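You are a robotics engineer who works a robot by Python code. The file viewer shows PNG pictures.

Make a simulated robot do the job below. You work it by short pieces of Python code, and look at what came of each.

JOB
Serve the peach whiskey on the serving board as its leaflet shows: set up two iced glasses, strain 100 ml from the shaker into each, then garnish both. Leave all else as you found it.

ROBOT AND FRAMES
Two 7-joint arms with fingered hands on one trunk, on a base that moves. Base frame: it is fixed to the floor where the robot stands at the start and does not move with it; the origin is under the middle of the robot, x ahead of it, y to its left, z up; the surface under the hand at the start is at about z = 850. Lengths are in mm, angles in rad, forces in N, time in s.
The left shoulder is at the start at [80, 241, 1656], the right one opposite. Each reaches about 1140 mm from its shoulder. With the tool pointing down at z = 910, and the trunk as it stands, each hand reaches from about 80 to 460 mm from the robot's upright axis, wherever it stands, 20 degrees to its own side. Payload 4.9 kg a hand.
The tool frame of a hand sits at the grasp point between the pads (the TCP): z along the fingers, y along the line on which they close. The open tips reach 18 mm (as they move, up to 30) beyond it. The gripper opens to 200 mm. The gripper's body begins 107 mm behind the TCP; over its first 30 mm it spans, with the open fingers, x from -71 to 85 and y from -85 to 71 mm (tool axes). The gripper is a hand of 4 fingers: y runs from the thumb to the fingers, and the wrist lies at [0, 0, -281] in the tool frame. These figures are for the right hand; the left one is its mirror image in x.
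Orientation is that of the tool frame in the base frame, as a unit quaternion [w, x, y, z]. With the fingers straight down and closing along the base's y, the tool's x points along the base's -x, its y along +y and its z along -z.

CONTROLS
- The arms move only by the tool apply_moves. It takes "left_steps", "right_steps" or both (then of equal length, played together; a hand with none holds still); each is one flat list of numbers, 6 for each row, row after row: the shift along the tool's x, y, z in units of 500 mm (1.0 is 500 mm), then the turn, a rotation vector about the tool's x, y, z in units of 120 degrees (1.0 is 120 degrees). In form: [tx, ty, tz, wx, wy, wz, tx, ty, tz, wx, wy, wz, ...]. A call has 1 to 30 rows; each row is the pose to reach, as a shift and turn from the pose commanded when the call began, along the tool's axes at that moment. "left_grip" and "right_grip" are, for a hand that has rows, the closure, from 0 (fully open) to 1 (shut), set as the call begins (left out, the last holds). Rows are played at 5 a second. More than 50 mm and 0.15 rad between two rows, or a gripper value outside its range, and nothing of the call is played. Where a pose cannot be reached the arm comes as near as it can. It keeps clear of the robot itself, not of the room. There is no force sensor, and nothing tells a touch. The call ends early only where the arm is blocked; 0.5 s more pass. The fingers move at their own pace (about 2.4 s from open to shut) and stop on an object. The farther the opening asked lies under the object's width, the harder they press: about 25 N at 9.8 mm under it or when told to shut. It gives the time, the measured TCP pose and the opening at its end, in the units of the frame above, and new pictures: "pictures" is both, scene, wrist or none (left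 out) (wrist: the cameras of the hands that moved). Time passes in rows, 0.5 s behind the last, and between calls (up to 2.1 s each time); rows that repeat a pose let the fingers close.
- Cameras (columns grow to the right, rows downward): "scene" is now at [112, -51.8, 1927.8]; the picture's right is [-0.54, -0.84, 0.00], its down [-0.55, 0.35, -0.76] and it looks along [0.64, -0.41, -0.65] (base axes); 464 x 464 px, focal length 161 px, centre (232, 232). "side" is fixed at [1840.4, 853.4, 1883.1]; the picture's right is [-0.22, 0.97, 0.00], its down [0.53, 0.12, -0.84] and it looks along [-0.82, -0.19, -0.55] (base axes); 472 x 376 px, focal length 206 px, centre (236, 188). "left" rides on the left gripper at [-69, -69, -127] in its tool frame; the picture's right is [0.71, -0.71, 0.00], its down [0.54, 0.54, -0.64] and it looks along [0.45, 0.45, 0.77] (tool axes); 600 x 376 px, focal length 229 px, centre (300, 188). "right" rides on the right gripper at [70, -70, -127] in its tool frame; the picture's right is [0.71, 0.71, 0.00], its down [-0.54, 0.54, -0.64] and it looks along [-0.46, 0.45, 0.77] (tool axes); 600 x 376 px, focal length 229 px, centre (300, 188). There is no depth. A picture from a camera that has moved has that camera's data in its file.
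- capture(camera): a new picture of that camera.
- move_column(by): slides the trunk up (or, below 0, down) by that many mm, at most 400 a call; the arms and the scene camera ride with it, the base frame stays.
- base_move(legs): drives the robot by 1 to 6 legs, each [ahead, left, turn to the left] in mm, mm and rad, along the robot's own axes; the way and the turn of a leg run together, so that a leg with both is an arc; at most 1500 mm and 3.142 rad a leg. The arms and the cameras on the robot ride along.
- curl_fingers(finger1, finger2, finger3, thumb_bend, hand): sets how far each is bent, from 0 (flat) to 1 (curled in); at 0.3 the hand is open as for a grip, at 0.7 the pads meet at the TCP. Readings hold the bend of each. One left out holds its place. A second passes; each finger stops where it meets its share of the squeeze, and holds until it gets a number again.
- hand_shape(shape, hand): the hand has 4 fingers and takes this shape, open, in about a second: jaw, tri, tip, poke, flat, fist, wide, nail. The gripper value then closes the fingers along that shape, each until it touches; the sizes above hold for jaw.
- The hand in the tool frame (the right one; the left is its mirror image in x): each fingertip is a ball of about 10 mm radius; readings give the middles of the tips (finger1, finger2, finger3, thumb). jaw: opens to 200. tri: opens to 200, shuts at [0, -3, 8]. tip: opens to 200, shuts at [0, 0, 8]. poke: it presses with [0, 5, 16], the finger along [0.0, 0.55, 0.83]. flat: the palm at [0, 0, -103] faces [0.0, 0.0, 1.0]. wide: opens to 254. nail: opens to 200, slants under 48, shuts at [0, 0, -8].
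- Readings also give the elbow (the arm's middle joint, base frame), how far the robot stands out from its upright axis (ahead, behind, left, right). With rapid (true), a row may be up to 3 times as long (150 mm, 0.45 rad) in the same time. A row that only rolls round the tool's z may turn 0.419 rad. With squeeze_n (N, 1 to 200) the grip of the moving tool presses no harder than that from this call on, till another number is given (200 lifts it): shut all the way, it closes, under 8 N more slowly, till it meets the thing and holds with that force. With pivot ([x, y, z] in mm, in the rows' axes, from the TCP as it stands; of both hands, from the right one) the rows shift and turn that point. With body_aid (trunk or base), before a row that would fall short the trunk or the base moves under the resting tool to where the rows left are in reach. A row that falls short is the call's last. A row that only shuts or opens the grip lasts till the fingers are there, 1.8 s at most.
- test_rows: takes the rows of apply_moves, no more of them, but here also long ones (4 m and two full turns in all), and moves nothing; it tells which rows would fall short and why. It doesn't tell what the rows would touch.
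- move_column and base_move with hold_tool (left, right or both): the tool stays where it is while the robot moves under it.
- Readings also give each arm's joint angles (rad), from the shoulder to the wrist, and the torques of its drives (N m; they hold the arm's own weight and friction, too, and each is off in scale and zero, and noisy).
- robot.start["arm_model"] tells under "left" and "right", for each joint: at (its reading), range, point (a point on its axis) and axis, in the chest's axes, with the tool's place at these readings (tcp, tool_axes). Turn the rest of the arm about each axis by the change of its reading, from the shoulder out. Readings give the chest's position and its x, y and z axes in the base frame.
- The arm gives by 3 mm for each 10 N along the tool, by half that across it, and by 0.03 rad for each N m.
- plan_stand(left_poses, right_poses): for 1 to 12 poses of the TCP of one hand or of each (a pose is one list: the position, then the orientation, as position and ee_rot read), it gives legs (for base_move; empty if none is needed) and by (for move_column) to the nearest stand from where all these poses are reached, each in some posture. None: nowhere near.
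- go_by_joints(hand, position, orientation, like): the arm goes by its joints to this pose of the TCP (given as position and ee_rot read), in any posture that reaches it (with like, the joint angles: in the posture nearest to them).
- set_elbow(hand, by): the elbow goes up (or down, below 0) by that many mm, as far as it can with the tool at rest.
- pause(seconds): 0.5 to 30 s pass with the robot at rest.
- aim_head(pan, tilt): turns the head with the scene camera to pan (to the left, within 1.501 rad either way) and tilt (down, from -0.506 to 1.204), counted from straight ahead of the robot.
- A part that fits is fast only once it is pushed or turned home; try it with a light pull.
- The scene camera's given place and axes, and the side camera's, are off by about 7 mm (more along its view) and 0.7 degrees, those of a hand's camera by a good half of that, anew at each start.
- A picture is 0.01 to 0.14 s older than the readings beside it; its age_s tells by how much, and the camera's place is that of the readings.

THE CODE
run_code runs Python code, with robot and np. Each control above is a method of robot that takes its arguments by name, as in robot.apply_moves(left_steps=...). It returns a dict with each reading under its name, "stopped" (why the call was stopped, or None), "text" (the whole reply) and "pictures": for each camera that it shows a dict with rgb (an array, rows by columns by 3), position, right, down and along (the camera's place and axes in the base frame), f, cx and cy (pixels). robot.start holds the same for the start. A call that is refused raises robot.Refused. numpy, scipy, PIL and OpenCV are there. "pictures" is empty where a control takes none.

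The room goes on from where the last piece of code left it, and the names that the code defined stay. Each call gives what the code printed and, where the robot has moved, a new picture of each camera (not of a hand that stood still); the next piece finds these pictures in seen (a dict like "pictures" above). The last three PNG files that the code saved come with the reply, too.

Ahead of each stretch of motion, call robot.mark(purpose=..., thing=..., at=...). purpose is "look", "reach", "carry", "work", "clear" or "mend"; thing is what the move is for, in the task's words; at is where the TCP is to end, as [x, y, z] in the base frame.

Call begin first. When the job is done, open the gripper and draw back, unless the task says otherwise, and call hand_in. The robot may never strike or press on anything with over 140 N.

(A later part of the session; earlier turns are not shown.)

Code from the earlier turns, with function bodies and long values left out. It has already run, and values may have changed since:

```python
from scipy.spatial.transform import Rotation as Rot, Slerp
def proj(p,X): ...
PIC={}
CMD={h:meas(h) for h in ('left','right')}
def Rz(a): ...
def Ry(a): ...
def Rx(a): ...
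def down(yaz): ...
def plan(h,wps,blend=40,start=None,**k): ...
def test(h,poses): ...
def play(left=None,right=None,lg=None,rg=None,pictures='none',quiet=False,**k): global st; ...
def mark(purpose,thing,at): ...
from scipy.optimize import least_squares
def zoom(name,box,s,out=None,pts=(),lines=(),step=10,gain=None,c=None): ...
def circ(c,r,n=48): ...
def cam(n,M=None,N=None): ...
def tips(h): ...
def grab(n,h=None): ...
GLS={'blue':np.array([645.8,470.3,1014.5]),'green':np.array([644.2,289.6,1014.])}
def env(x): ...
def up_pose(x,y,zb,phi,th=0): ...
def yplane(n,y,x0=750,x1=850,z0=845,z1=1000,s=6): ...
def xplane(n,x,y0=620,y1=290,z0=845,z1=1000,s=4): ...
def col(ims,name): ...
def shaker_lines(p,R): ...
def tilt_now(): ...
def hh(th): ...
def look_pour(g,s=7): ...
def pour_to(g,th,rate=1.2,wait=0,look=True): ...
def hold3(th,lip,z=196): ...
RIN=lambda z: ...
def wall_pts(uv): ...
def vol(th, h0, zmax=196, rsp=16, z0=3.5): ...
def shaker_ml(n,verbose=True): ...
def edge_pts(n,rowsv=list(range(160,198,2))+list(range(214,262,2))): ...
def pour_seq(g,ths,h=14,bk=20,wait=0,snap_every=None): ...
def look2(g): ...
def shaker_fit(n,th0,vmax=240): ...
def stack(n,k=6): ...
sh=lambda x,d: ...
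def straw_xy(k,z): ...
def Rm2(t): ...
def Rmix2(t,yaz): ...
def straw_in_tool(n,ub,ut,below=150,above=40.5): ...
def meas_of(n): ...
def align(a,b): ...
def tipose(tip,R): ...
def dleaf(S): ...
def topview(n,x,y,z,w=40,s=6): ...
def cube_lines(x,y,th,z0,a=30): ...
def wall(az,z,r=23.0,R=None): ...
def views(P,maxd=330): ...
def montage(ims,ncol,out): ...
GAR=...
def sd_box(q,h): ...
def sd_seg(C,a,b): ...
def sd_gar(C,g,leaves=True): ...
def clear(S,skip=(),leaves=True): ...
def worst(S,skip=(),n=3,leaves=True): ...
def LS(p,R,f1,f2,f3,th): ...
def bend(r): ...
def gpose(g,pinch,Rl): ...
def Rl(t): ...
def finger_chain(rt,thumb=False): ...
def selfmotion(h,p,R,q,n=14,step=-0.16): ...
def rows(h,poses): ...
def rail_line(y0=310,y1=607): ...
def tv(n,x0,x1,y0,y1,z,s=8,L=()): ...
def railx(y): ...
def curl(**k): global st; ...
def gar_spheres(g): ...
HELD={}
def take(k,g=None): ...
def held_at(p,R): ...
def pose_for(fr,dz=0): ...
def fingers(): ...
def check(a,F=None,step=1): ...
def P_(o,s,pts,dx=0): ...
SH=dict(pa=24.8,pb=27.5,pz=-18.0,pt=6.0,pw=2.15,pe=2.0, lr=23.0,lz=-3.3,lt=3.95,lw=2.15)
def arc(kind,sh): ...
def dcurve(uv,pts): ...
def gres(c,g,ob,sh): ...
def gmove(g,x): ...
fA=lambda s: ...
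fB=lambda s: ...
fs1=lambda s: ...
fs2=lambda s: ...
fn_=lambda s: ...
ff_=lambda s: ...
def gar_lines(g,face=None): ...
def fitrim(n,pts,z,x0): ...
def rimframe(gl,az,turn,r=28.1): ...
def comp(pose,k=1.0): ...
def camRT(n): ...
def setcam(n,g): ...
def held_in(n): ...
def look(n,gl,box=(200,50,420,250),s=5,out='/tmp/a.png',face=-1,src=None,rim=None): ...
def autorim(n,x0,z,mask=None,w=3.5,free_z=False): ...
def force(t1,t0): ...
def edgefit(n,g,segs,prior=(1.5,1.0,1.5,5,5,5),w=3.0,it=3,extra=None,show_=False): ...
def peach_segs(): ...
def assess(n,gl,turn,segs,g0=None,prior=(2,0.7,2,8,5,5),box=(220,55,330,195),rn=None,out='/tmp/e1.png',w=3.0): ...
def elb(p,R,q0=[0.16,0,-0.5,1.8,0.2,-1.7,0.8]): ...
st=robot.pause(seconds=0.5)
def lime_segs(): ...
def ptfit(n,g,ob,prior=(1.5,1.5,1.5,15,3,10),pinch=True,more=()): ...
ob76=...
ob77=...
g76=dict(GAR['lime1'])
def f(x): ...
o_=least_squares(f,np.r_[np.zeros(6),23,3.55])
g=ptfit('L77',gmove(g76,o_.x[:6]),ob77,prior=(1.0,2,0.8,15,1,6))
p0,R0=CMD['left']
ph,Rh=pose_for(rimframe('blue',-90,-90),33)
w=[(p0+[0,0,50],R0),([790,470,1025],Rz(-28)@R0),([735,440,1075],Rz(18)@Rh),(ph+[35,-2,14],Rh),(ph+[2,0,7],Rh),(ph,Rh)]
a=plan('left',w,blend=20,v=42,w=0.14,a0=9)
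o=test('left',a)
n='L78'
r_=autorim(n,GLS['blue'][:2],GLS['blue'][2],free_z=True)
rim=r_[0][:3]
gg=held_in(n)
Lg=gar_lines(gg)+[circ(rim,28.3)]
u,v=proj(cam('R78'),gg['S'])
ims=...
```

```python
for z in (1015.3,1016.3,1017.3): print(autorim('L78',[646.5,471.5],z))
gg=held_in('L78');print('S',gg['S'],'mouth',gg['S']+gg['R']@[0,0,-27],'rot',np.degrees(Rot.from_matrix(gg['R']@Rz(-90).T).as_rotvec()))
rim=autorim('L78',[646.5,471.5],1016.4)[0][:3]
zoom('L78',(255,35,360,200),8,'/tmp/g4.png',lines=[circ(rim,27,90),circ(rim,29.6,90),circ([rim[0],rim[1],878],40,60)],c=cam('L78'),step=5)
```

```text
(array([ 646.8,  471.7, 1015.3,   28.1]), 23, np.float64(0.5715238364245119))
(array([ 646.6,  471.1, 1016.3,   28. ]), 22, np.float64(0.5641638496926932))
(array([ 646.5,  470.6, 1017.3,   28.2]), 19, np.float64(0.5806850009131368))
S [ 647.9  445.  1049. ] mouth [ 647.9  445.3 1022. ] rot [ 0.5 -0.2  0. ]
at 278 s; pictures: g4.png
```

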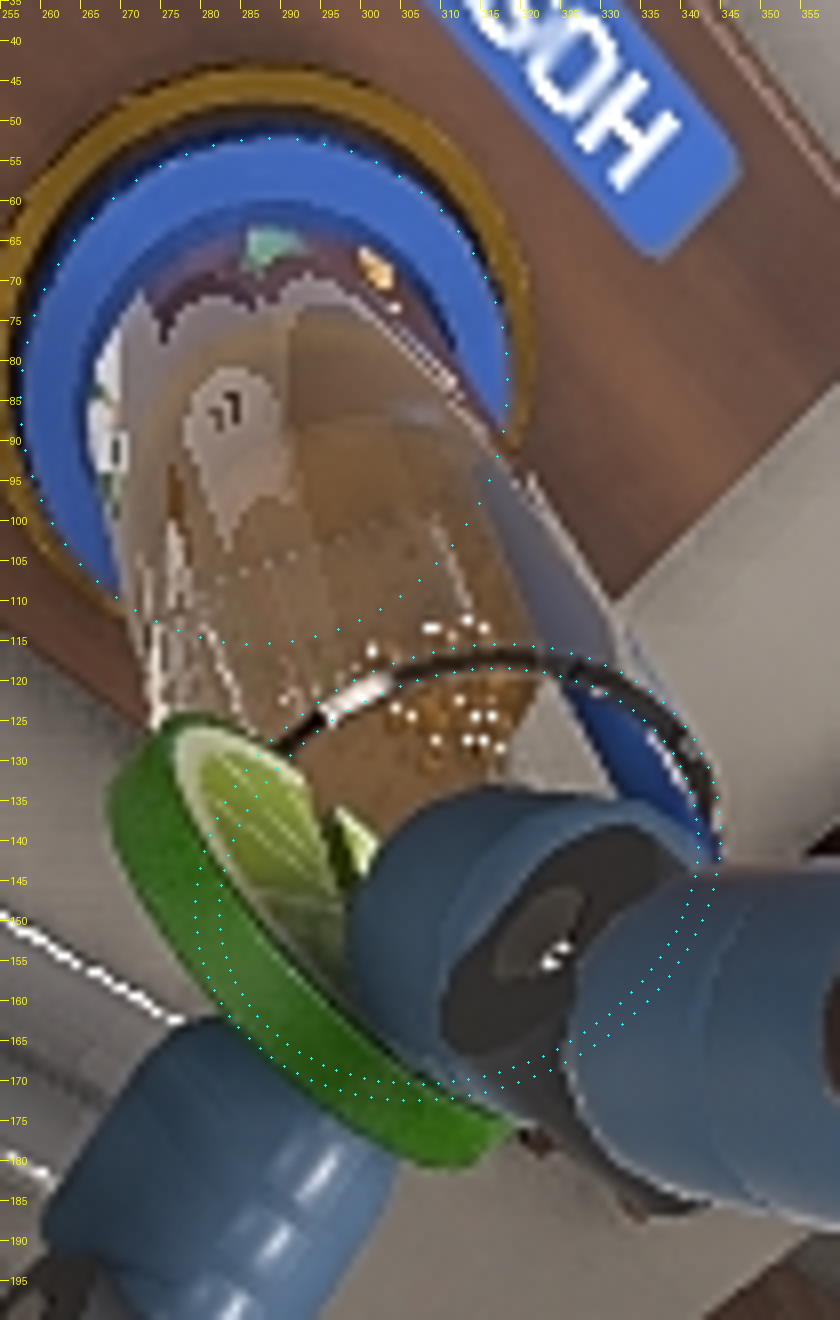

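```python
p0,R0=CMD['left'];d=np.array([-1.2,-2.4,0]);tq0=np.array(st['left_joint torques'])
a=[(p0+d*k+[0,0,-z],R0) for k,z in ((0.8,2),(1,5))]
mark('work','lime wheel',p0+d+[0,0,-34])
play(left=a,pictures='wrist');grab('L79');grab('R79');print(st['left_fingertips'])
def status(n,gl,turn,depth,rn,out,box=(265,105,350,180),s=11,z=None):
    r_=autorim(n,GLS[gl][:2],GLS[gl][2] if z is None else z);rim=r_[0][:3];gg=held_in(n);print(r_,'\n S-rim',gg['S']-rim,'mouth-rim',gg['S']+gg['R']@[0,0,-depth]-rim)
    Lg=gar_lines(gg)+[circ(rim,28.3,90)];u,v=proj(cam(rn),gg['S'])
    montage([zoom(n,box,s,None,lines=Lg,c=cam(n),gain=1.4,step=5),zoom(rn,(int(u-25),int(v-28),int(u+25),int(v+22)),16,None,lines=Lg,c=cam(rn)).rotate(180)],2,out);return gg,rim
gg,rim=status('L79','blue',-90,27,'R79','/tmp/g5.png',z=1016.4)
```

```text
left at [ 647.7  440.4 1064.9] err [ 1.3 -0.1  0.1] rot err(deg) [ 0.6 -0.1  0. ] open 41.8 fingers q [0.31, 0.07, -0.8, 1.73, -0.09, -1.93, 0.42] elbow [ 305.4  580.7 1296.8] t 278.4
[[-55.0, -0.4, 8.1], [-0.2, 8.8, 6.7], [71.9, 0.4, 7.7], [-0.6, -13.7, 8.4]]
(array([ 646.1,  470.8, 1016.4,   27.7]), 19, np.float64(0.5693808448113264)) 
 S-rim [  0.7 -29.2  27.7] mouth-rim [  0.8 -29.    0.7]
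at 278 s; pictures: scene, left, side, g5.png
```

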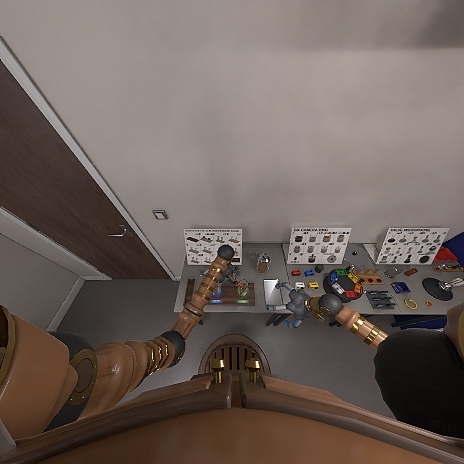

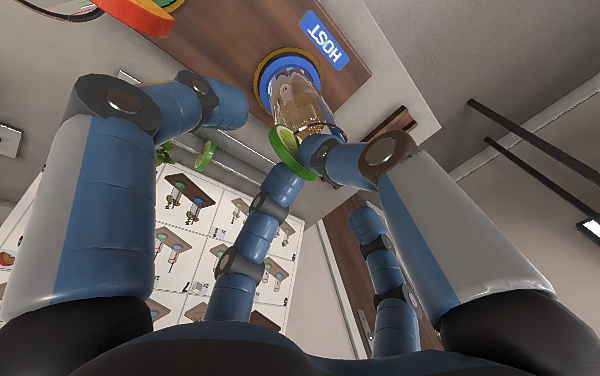

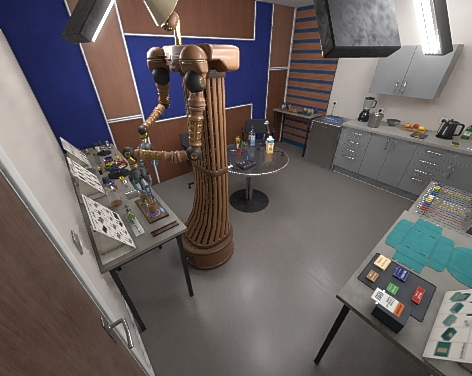

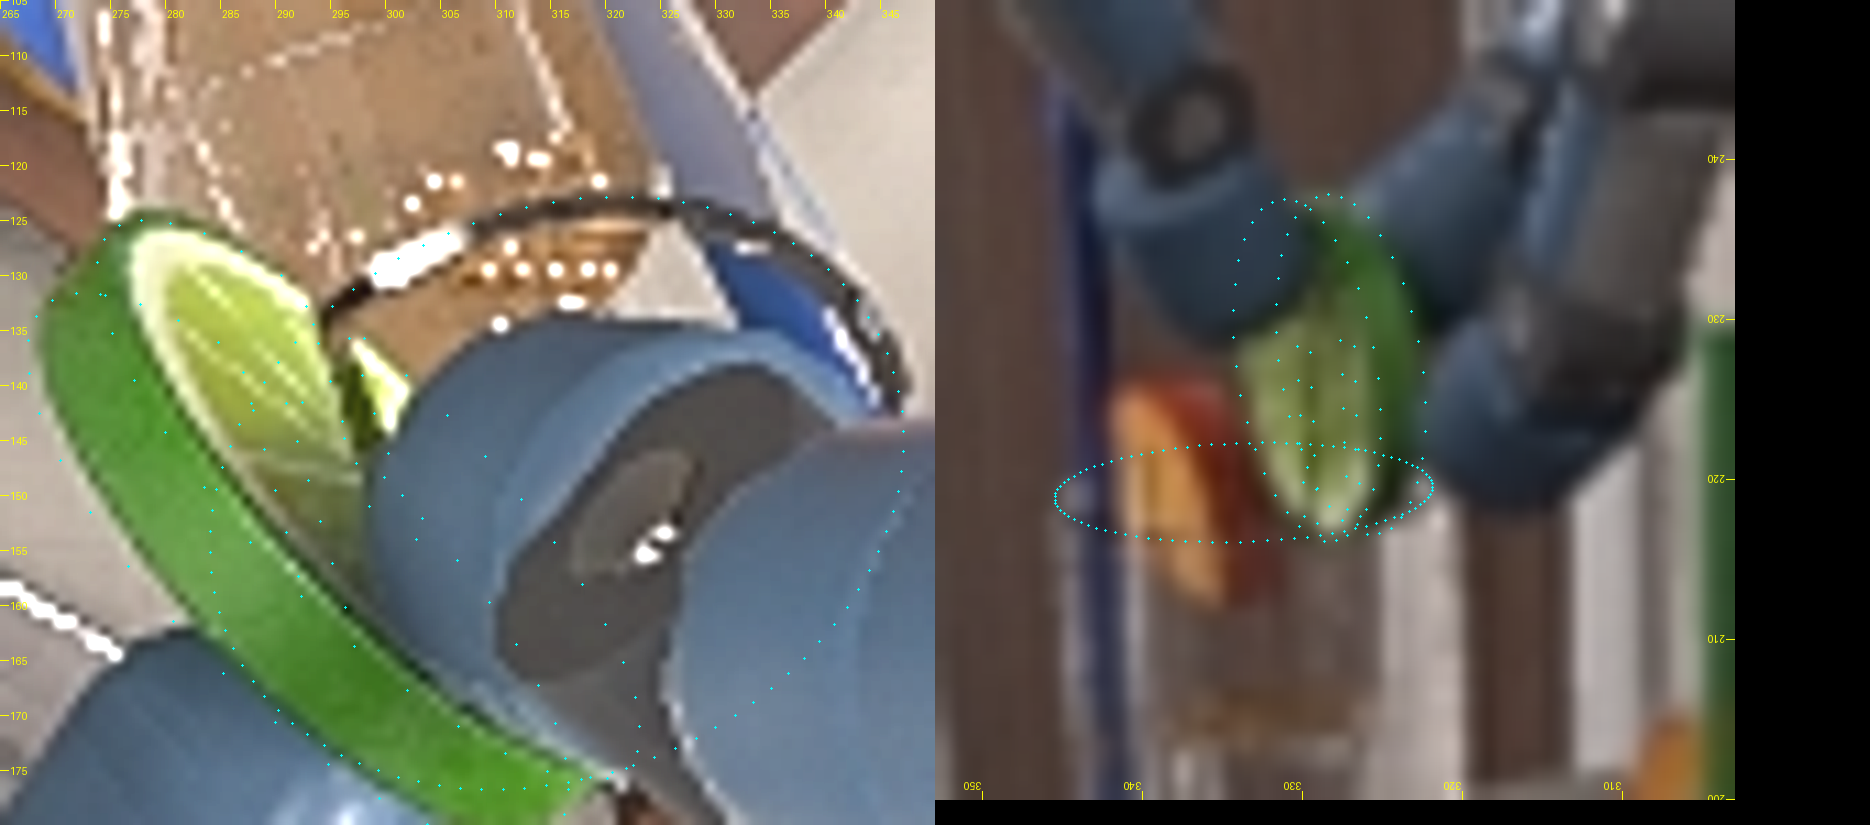

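```python
p0,R0=CMD['left'];d=np.array([-0.3,0.5,0])
a=[(p0+d+[0,0,-z],R0) for z in (1.5,4,8,13,18,22.5,26,28,29)]
play(left=a,pictures='wrist');grab('L80');grab('R80');print(st['left_fingertips'],force(st['left_joint torques'],tq0))
gg,rim=status('L80','blue',-90,27,'R80','/tmp/g6.png',z=1016.4,box=(260,110,365,195),s=9.5)
```

```text
left at [ 647.2  440.2 1035.6] err [ 1.1 -0.7 -0.2] rot err(deg) [0.2 0.1 0.1] open 41.8 fingers q [0.31, 0.05, -0.79, 1.67, -0.09, -1.86, 0.42] elbow [ 297.3  579.4 1296.6] t 280.4
[[-55.0, -0.4, 8.1], [-0.2, 8.8, 6.7], [71.9, 0.4, 7.7], [-0.6, -13.7, 8.4]] [ 0.6 -0.2  0.2]
(array([ 648.7,  472.3, 1016.4,   28.3]), 16, np.float64(0.16206788556922255)) 
 S-rim [ -1.1 -29.9  -0.4] mouth-rim [ -1.1 -29.8 -27.4]
at 280 s; pictures: scene, left, side, g6.png
```

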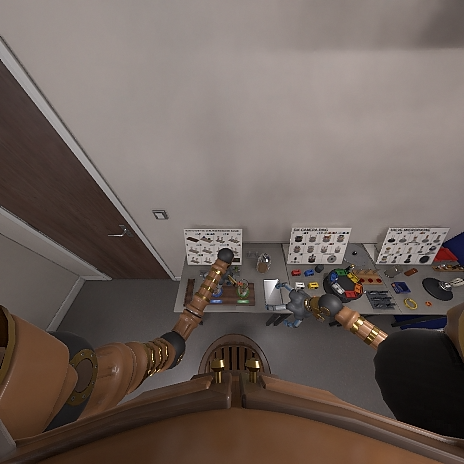

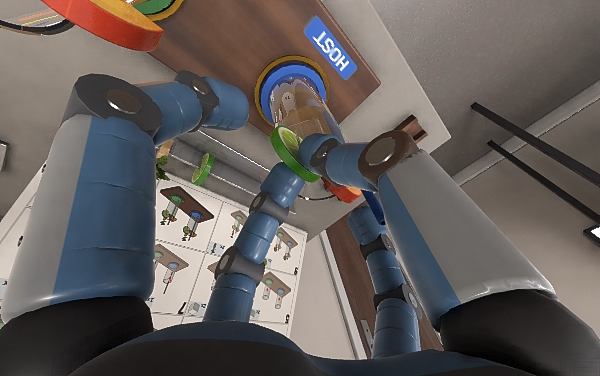

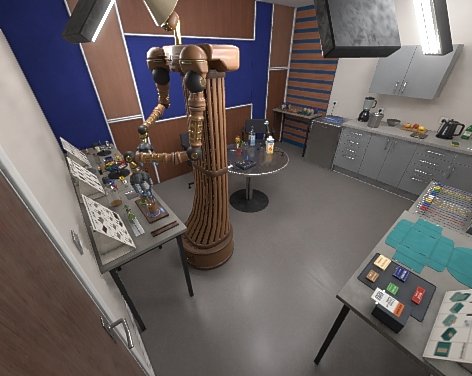

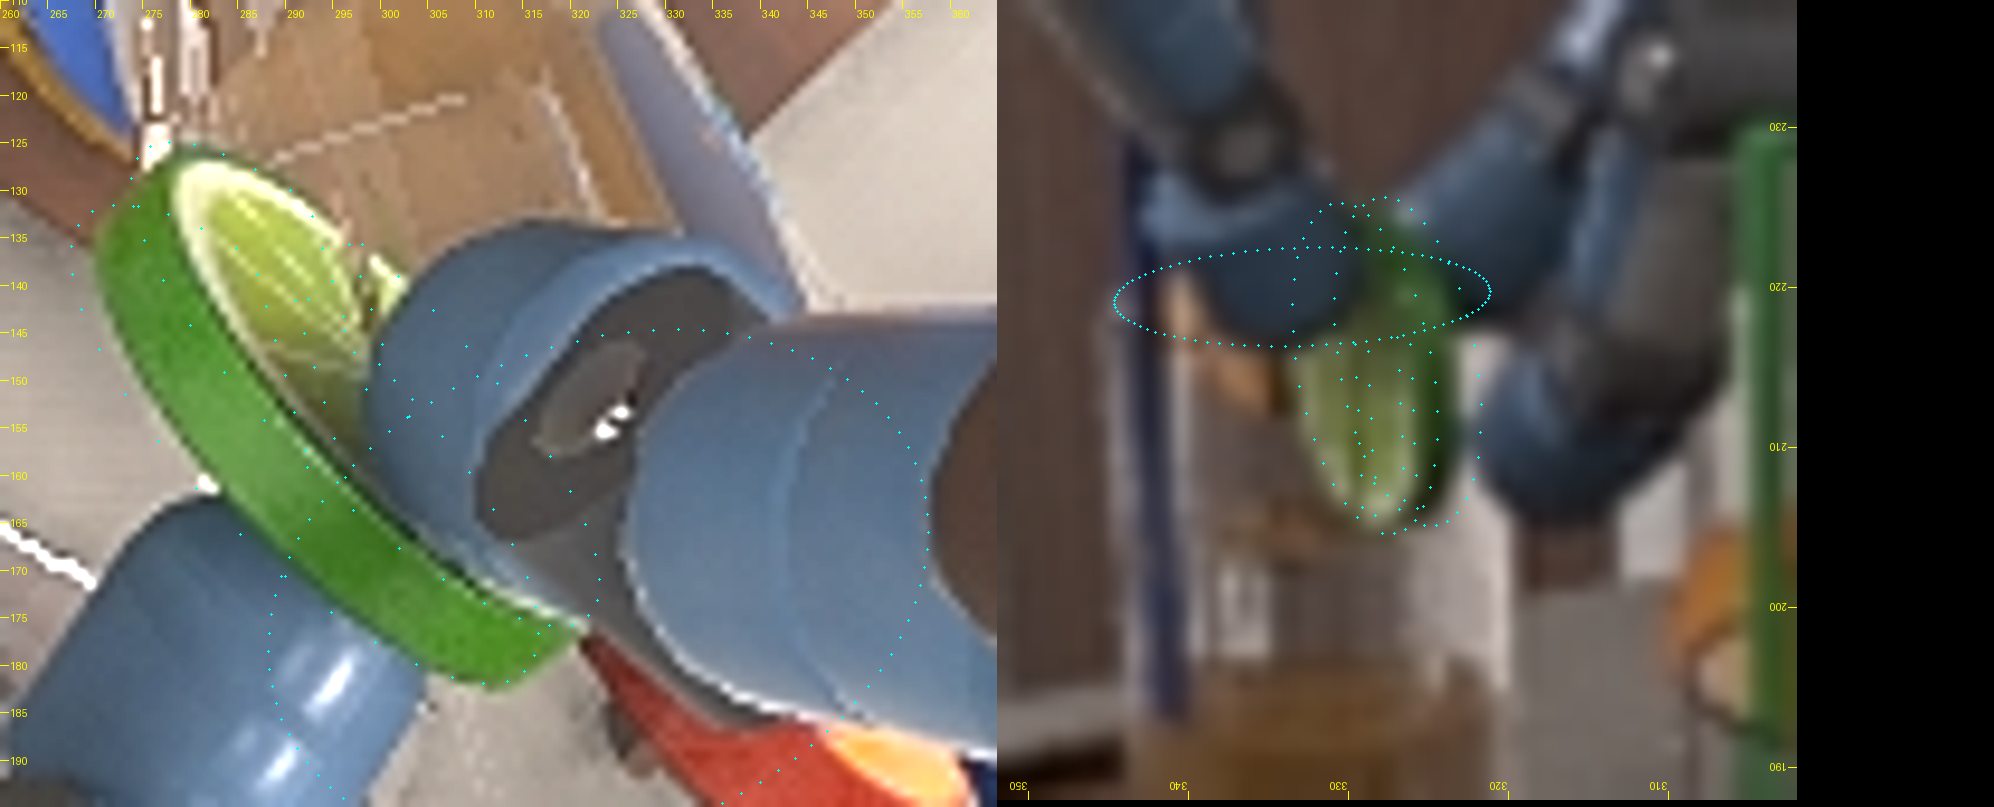

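```python
p0,R0=CMD['left']
play(left=[(p0+[0,0.8,-1.8],R0),(p0+[0,1.0,-3.5],R0)],pictures='wrist');grab('L81');grab('R81');print(st['left_fingertips'],force(st['left_joint torques'],tq0))
gg=held_in('L81');print(gg['S']-np.array(GLS['blue']))
montage([zoom(n,(260,110,340,195),8,None,gain=1.4,step=5) for n in ('L79','L80','L81')],3,'/tmp/g7.png')
montage([zoom(n,(310,195,350,235),16,None).rotate(180) for n in ('R79','R80','R81')],3,'/tmp/g8.png')
```

```text
left at [ 647.6  442.  1034.8] err [ 1.5 -0.   2.5] rot err(deg) [0.2 0.1 0.1] open 41.4 fingers q [0.31, 0.05, -0.79, 1.67, -0.09, -1.85, 0.42] elbow [ 297.3  579.4 1296.6] t 281.1
[[-55.0, -0.4, 8.1], [-0.2, 8.8, 6.7], [71.9, 0.4, 7.7], [-0.3, -11.5, 10.1]] [-0.6 -0.1  8. ]
[  0.1 -29.9  -2.7]
at 281 s; pictures: scene, side, g7.png, g8.png
```

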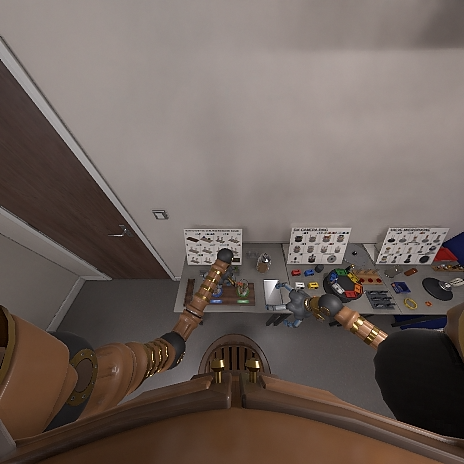

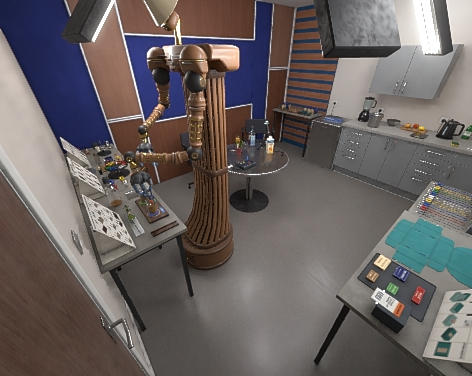

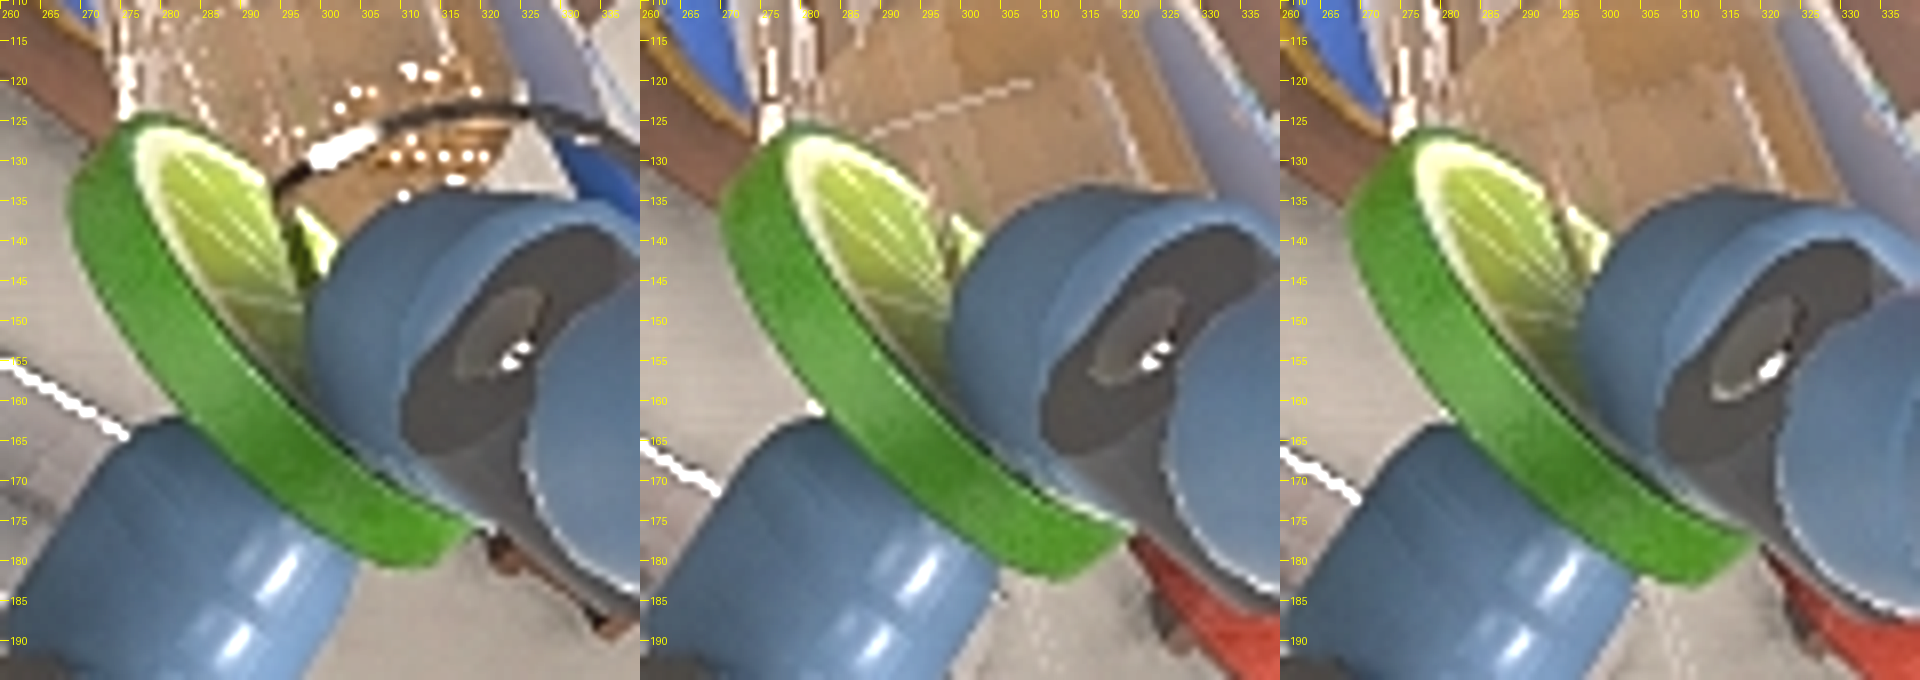

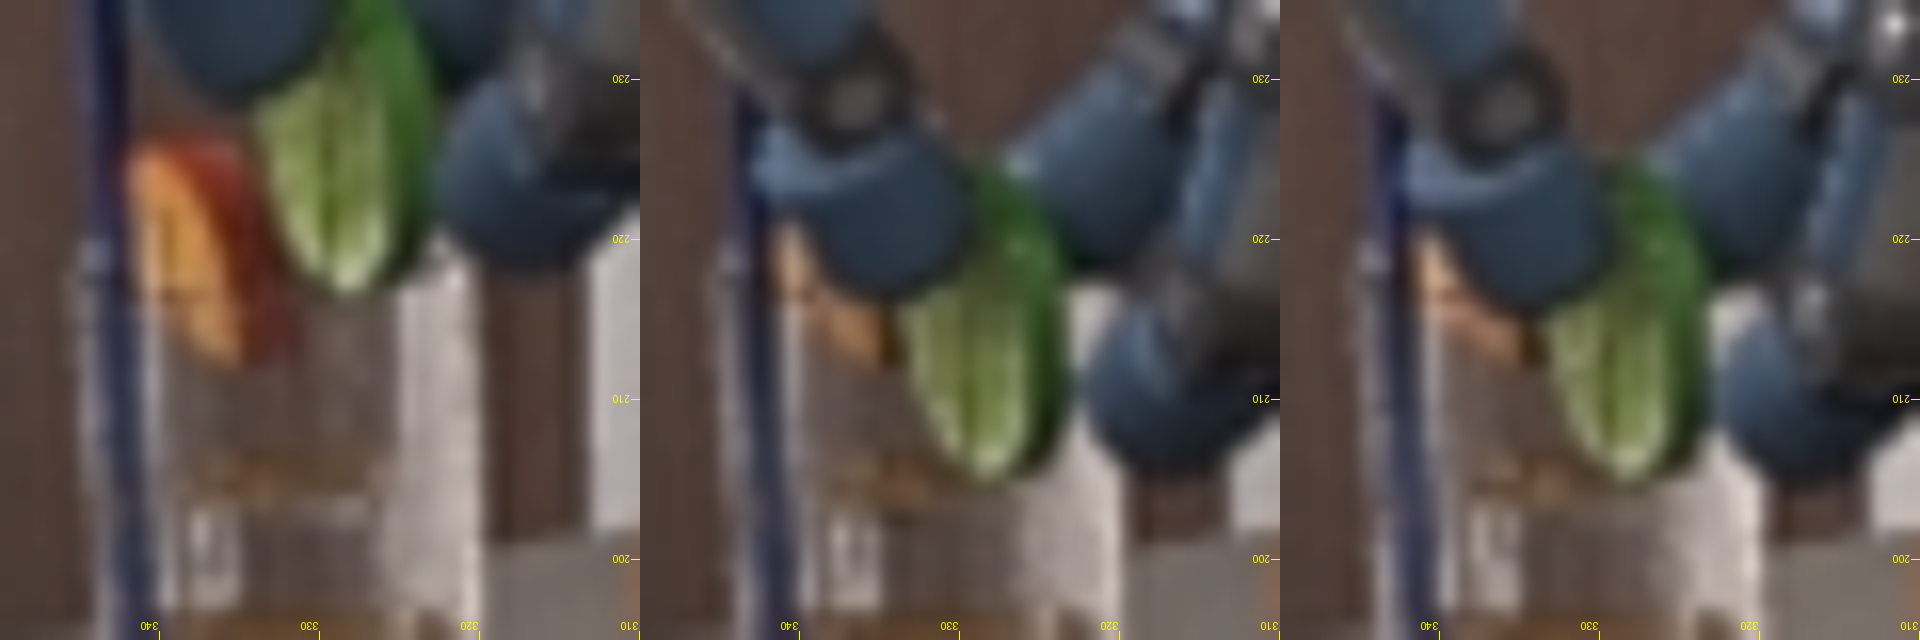

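```python
p0,R0=CMD['left']
play(left=[(p0+[0,0,3.5],R0),(p0+[0,0,6.5],R0)],pictures='wrist');grab('L82');grab('R82');print(st['left_fingertips'],force(st['left_joint torques'],tq0))
montage([zoom(n,(260,110,340,195),8,None,gain=1.4,step=5) for n in ('L80','L81','L82')],3,'/tmp/g7.png')
montage([zoom(n,(310,195,350,235),16,None).rotate(180) for n in ('R80','R81','R82')],3,'/tmp/g8.png')
```

```text
left at [ 645.9  442.3 1038.3] err [-0.1  0.4 -0.5] rot err(deg) [-0.   0.2  0.1] open 41.4 fingers q [0.31, 0.05, -0.79, 1.68, -0.09, -1.87, 0.42] elbow [ 296.   579.7 1297.8] t 281.9
[[-55.0, -0.4, 8.1], [0.2, 10.7, 7.4], [71.9, 0.4, 7.7], [-0.4, -11.9, 8.6]] [ 0.8 -0.1 -1. ]
at 282 s; pictures: scene, left, side, g7.png, g8.png
```

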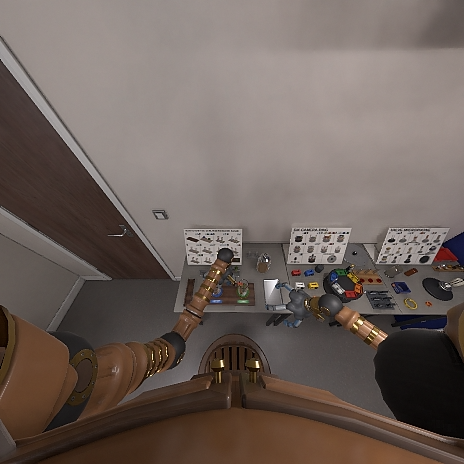

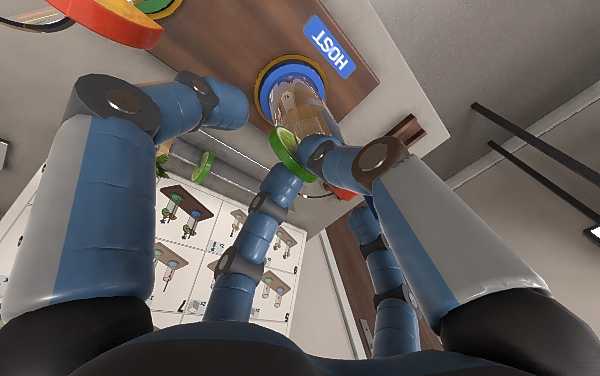

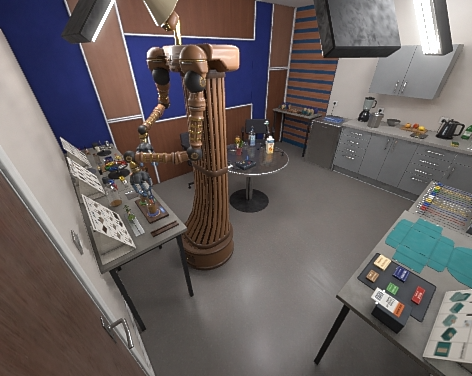

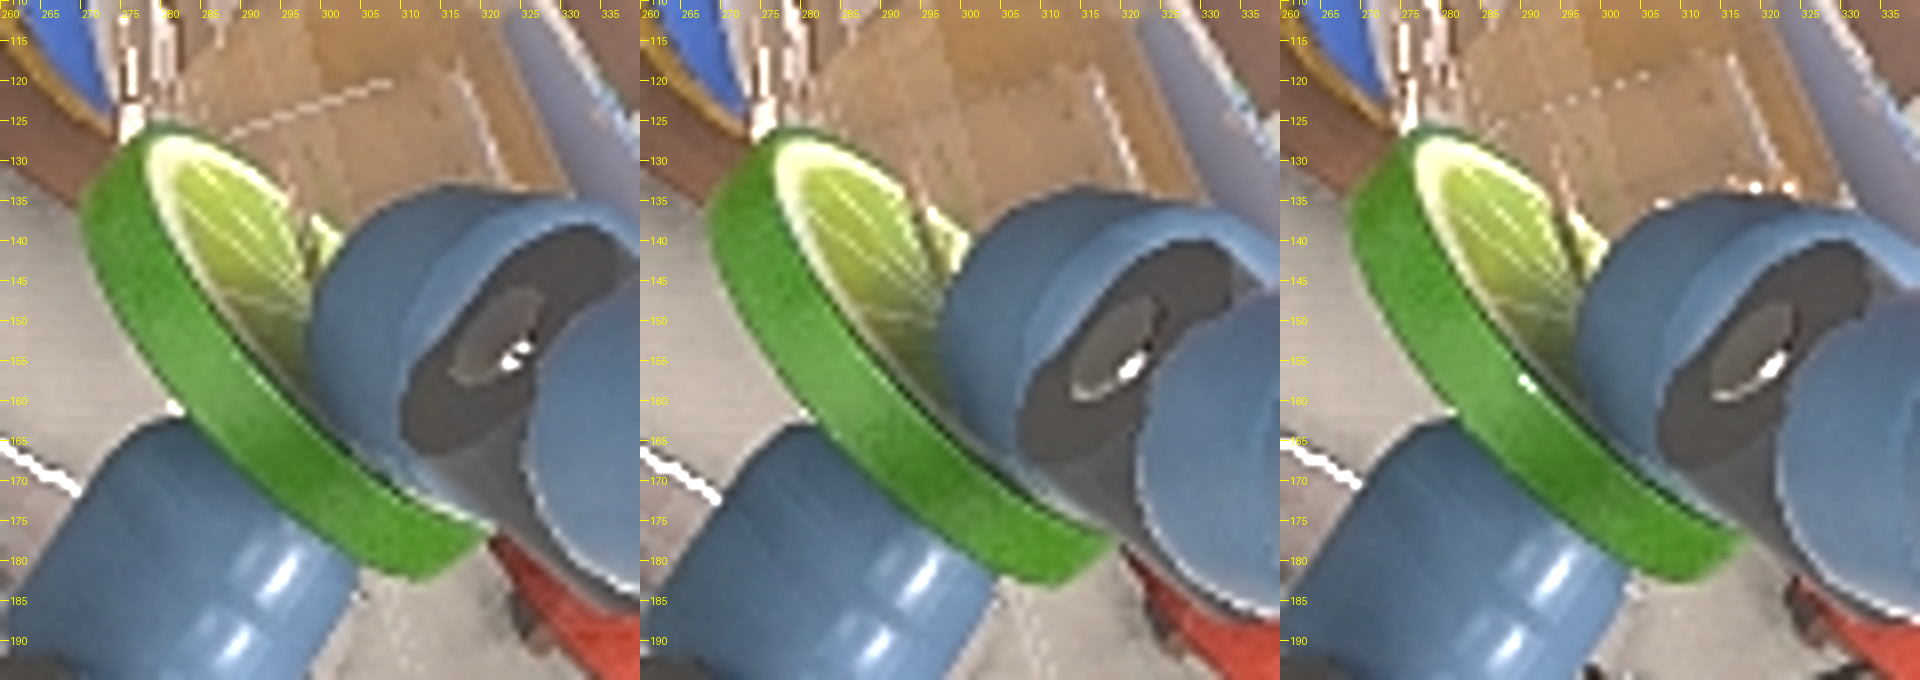

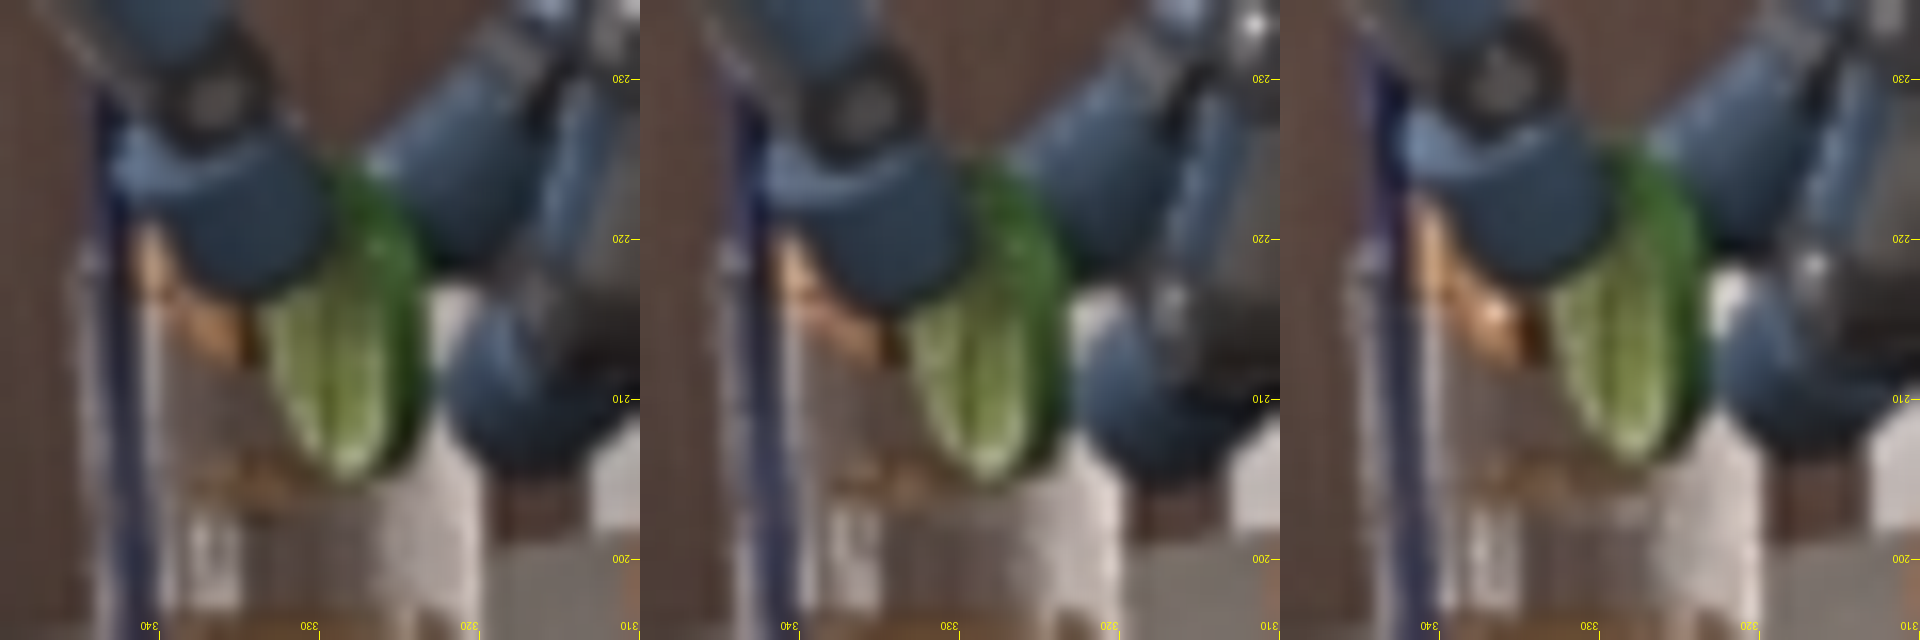

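```python
p0,R0=CMD['left']
play(left=[(p0+[0,0,-3],R0),(p0+[0,0,-4.8],R0)]);print(force(st['left_joint torques'],tq0))
HELD.clear();GAR['limeB']=dict(kind='lime',**rimframe('blue',-90,-90))
p0,R0=CMD['left'];FL=(55,20,72,17.5)
print(worst(LS(p0+[1,0,1],R0,*FL),n=4))
mark('clear','lime wheel',p0+[0,0,30])
curl(f2=20,th=17.5);grab('L83');grab('R83')
for rx in (0,-5,-8):
    p,R=gpose(GAR['lime2'],[0,-0.5,14],Rx(rx)@Ry(10)@down(90));S=LS(p,R,*FL);print(rx,worst(S,n=3),'|',worst(S,n=3,leaves=False))
L=gar_lines(GAR['mint1'])+[np.array([GAR['mint1']['S']+[0,0,z] for z in range(14,53,2)])]+rail_line()
montage([zoom('L83',(260,110,340,195),8,None,gain=1.4,step=5),zoom('L76',(385,0,545,115),6,None,lines=L,c=cam('L76'),gain=1.3)],2,'/tmp/h1.png')
```

```text
left at [ 647.   441.2 1036. ] err [ 1.  -0.7  2. ] rot err(deg) [ 0.1 -0.   0.1] open 41.4 fingers q [0.31, 0.05, -0.79, 1.67, -0.09, -1.86, 0.42] elbow [ 296.   579.7 1297.8] t 282.5
[0.5 0.  3.1]
blue 0.1 limeB 3.2 peachB 5.8 straw_blue 16.2
curl None [[-55.0, -0.4, 8.1], [-0.2, 17.1, 6.1], [71.9, 0.4, 7.7], [-0.1, -19.6, 8.6]] [0.52, 0.68, 0.45, 0.67] open 43.2 t 283.7
0 mint1 -8.6 rail 3.5 lime2 4.2 | mint1 -3.6 rail 3.5 lime2 4.2
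-5 mint1 -6.4 rail 1.8 lime2 4.1 | mint1 -0.3 rail 1.8 lime2 4.1
-8 mint1 -4.4 rail 0.7 lime2 4.0 | rail 0.7 mint1 2.0 lime2 4.0
at 284 s; pictures: scene, left, side, h1.png
```

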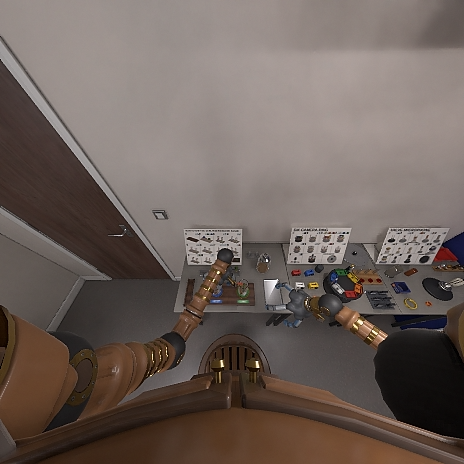

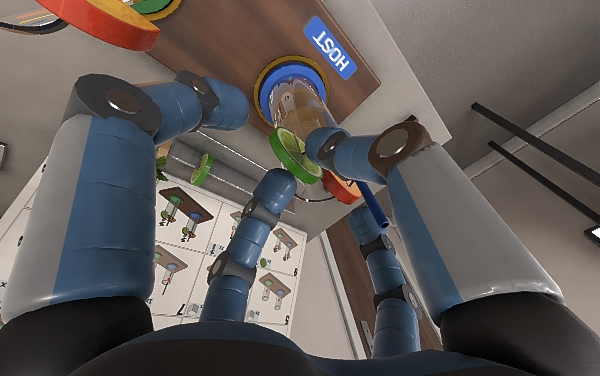

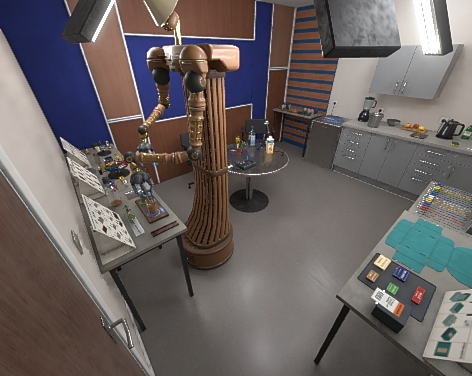

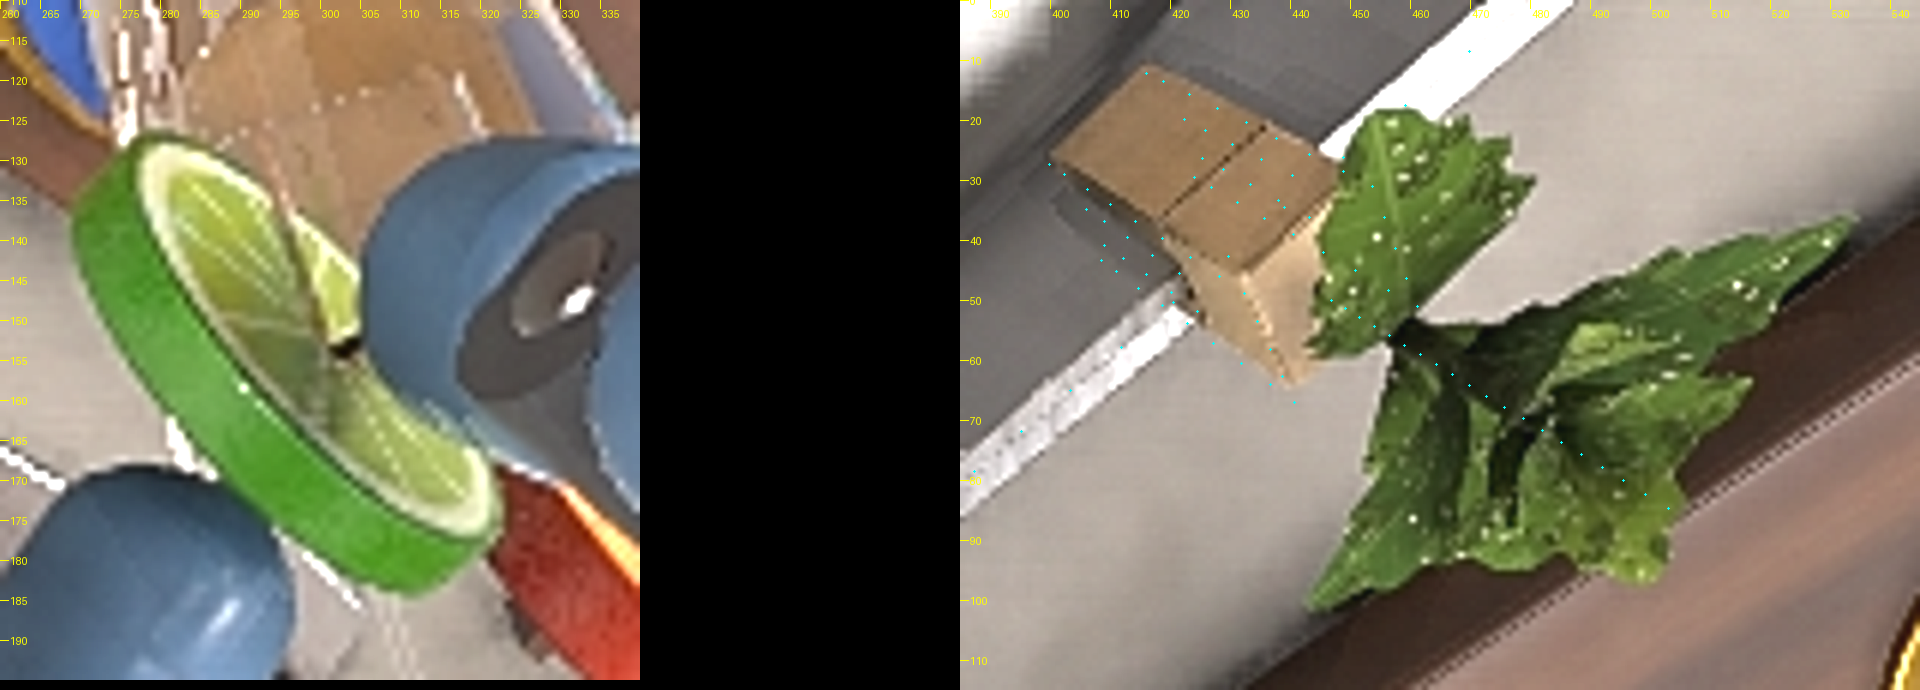

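```python
pp,Rp=gpose(GAR['lime2'],[0,-0.3,14.2],Rx(-5)@Ry(10)@down(90));pe=pp+[-1,0,0]
p0,R0=CMD['left']
w=[(p0+[1,0,38],R0),([715,436,1072],Rz(22)@R0),([785,436,1020],Rz(-25)@Rp),(pe+[2,6,62],Rp),(pe+[0,1.5,30],Rp),(pe,Rp)]
a=plan('left',w,blend=16,v=42,w=0.14,a0=10,a1=6);o=test('left',a);check(a,FL)
```

```text
every row is in reach
left fingertips at the last pose, as now bent (base frame): [[934.0, -171.0, 895.0], [903.0, -124.0, 905.0], [836.0, -93.0, 917.0], [880.0, -153.0, 905.0]]
[ 646.  442. 1043.] limeB 4.0 blue 7.5 | 
[ 647.  442. 1062.] limeB 12.9 straw_blue 16.4 | 
[ 662.  441. 1072.] limeB 18.9 straw_blue 23.8 | 
[ 684.  439. 1072.] limeB 23.3 straw_blue 39.5 | 
[ 707.  437. 1072.] limeB 39.9 blue 46.5 | 
[ 723.  436. 1066.] blue 49.0 peachB 49.5 | 
[ 735.  436. 1057.] blue 41.3 peachB 46.1 | 
[ 748.  436. 1048.] blue 34.8 peachB 45.1 | 
[ 760.  436. 1039.] blue 30.5 peachB 47.1 | 
[ 772.  436. 1029.] blue 30.1 peachB 51.7 | 
[ 784.  436. 1020.] blue 33.4 limeB 56.7 | 
[ 788.  437. 1007.] blue 30.4 limeB 53.2 | 
[790. 438. 994.] blue 28.5 mint1 47.1 | 
[792. 439. 983.] blue 31.1 mint1 38.0 | 
[793. 439. 964.] mint1 22.7 blue 33.8 | 
[792. 436. 943.] mint1 8.6 lime2 19.0 | 
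[792. 435. 928.] mint1 0.3 lime2 7.1 | 
[792. 434. 917.] mint1 -4.7 lime2 3.7 | 
[792. 434. 913.] mint1 -6.8 rail 2.0 |
at 284 s; pictures: scene, side
```

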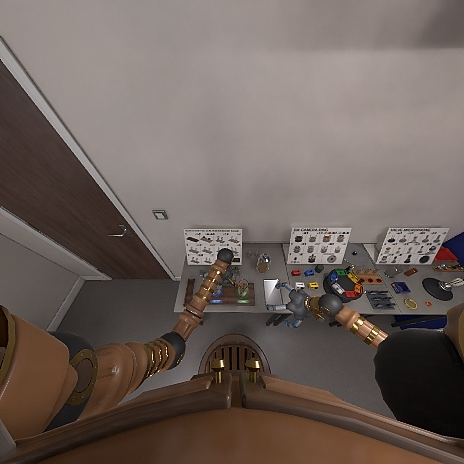

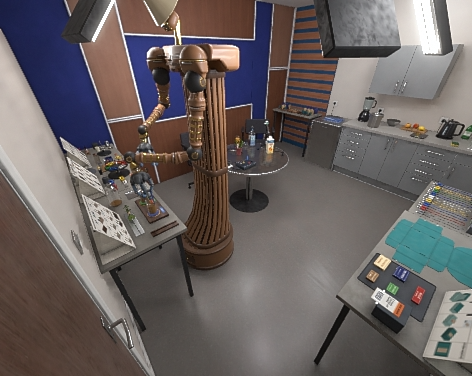

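```python
assert 'short' not in o['text']
mark('reach','second lime wheel',pp)
play(left=a,pictures='wrist');grab('L84');grab('R84');print(tips('left'))
L=gar_lines(GAR['lime2'],-1)+gar_lines(GAR['mint1'])+gar_lines(GAR['mint2'])+[np.array([GAR[k]['S']+[0,0,z] for z in range(14,43,2)]) for k in ('mint1','mint2')]+rail_line()
zoom('L84',(250,0,530,200),4.5,'/tmp/h2.png',lines=L,c=cam('L84'),gain=1.3)
zoom('R84',(230,150,370,240),9,None).rotate(180).save('/tmp/h3.png')
```

```text
left at [793.6 434.3 912.8] err [1.9 0.2 0.2] rot err(deg) [0.3 0.3 0.3] open 42.7 fingers q [-0.04, 0.48, -0.38, 0.77, 0.32, -1.38, 1.84] elbow [ 481.   568.1 1361.7] t 287.8
left tips tool [[-55.0, -0.4, 8.1], [-0.6, 19.0, 7.4], [71.9, 0.4, 7.7], [0.2, -17.3, 8.2]] bend [0.52, 0.66, 0.45, 0.67]
[[846.2 432.4 895.1]
 [792.9 452.6 903.9]
 [721.5 435.2 918. ]
 [791.9 416.4 906.2]]
at 288 s; pictures: scene, left, side, h2.png, h3.png
```

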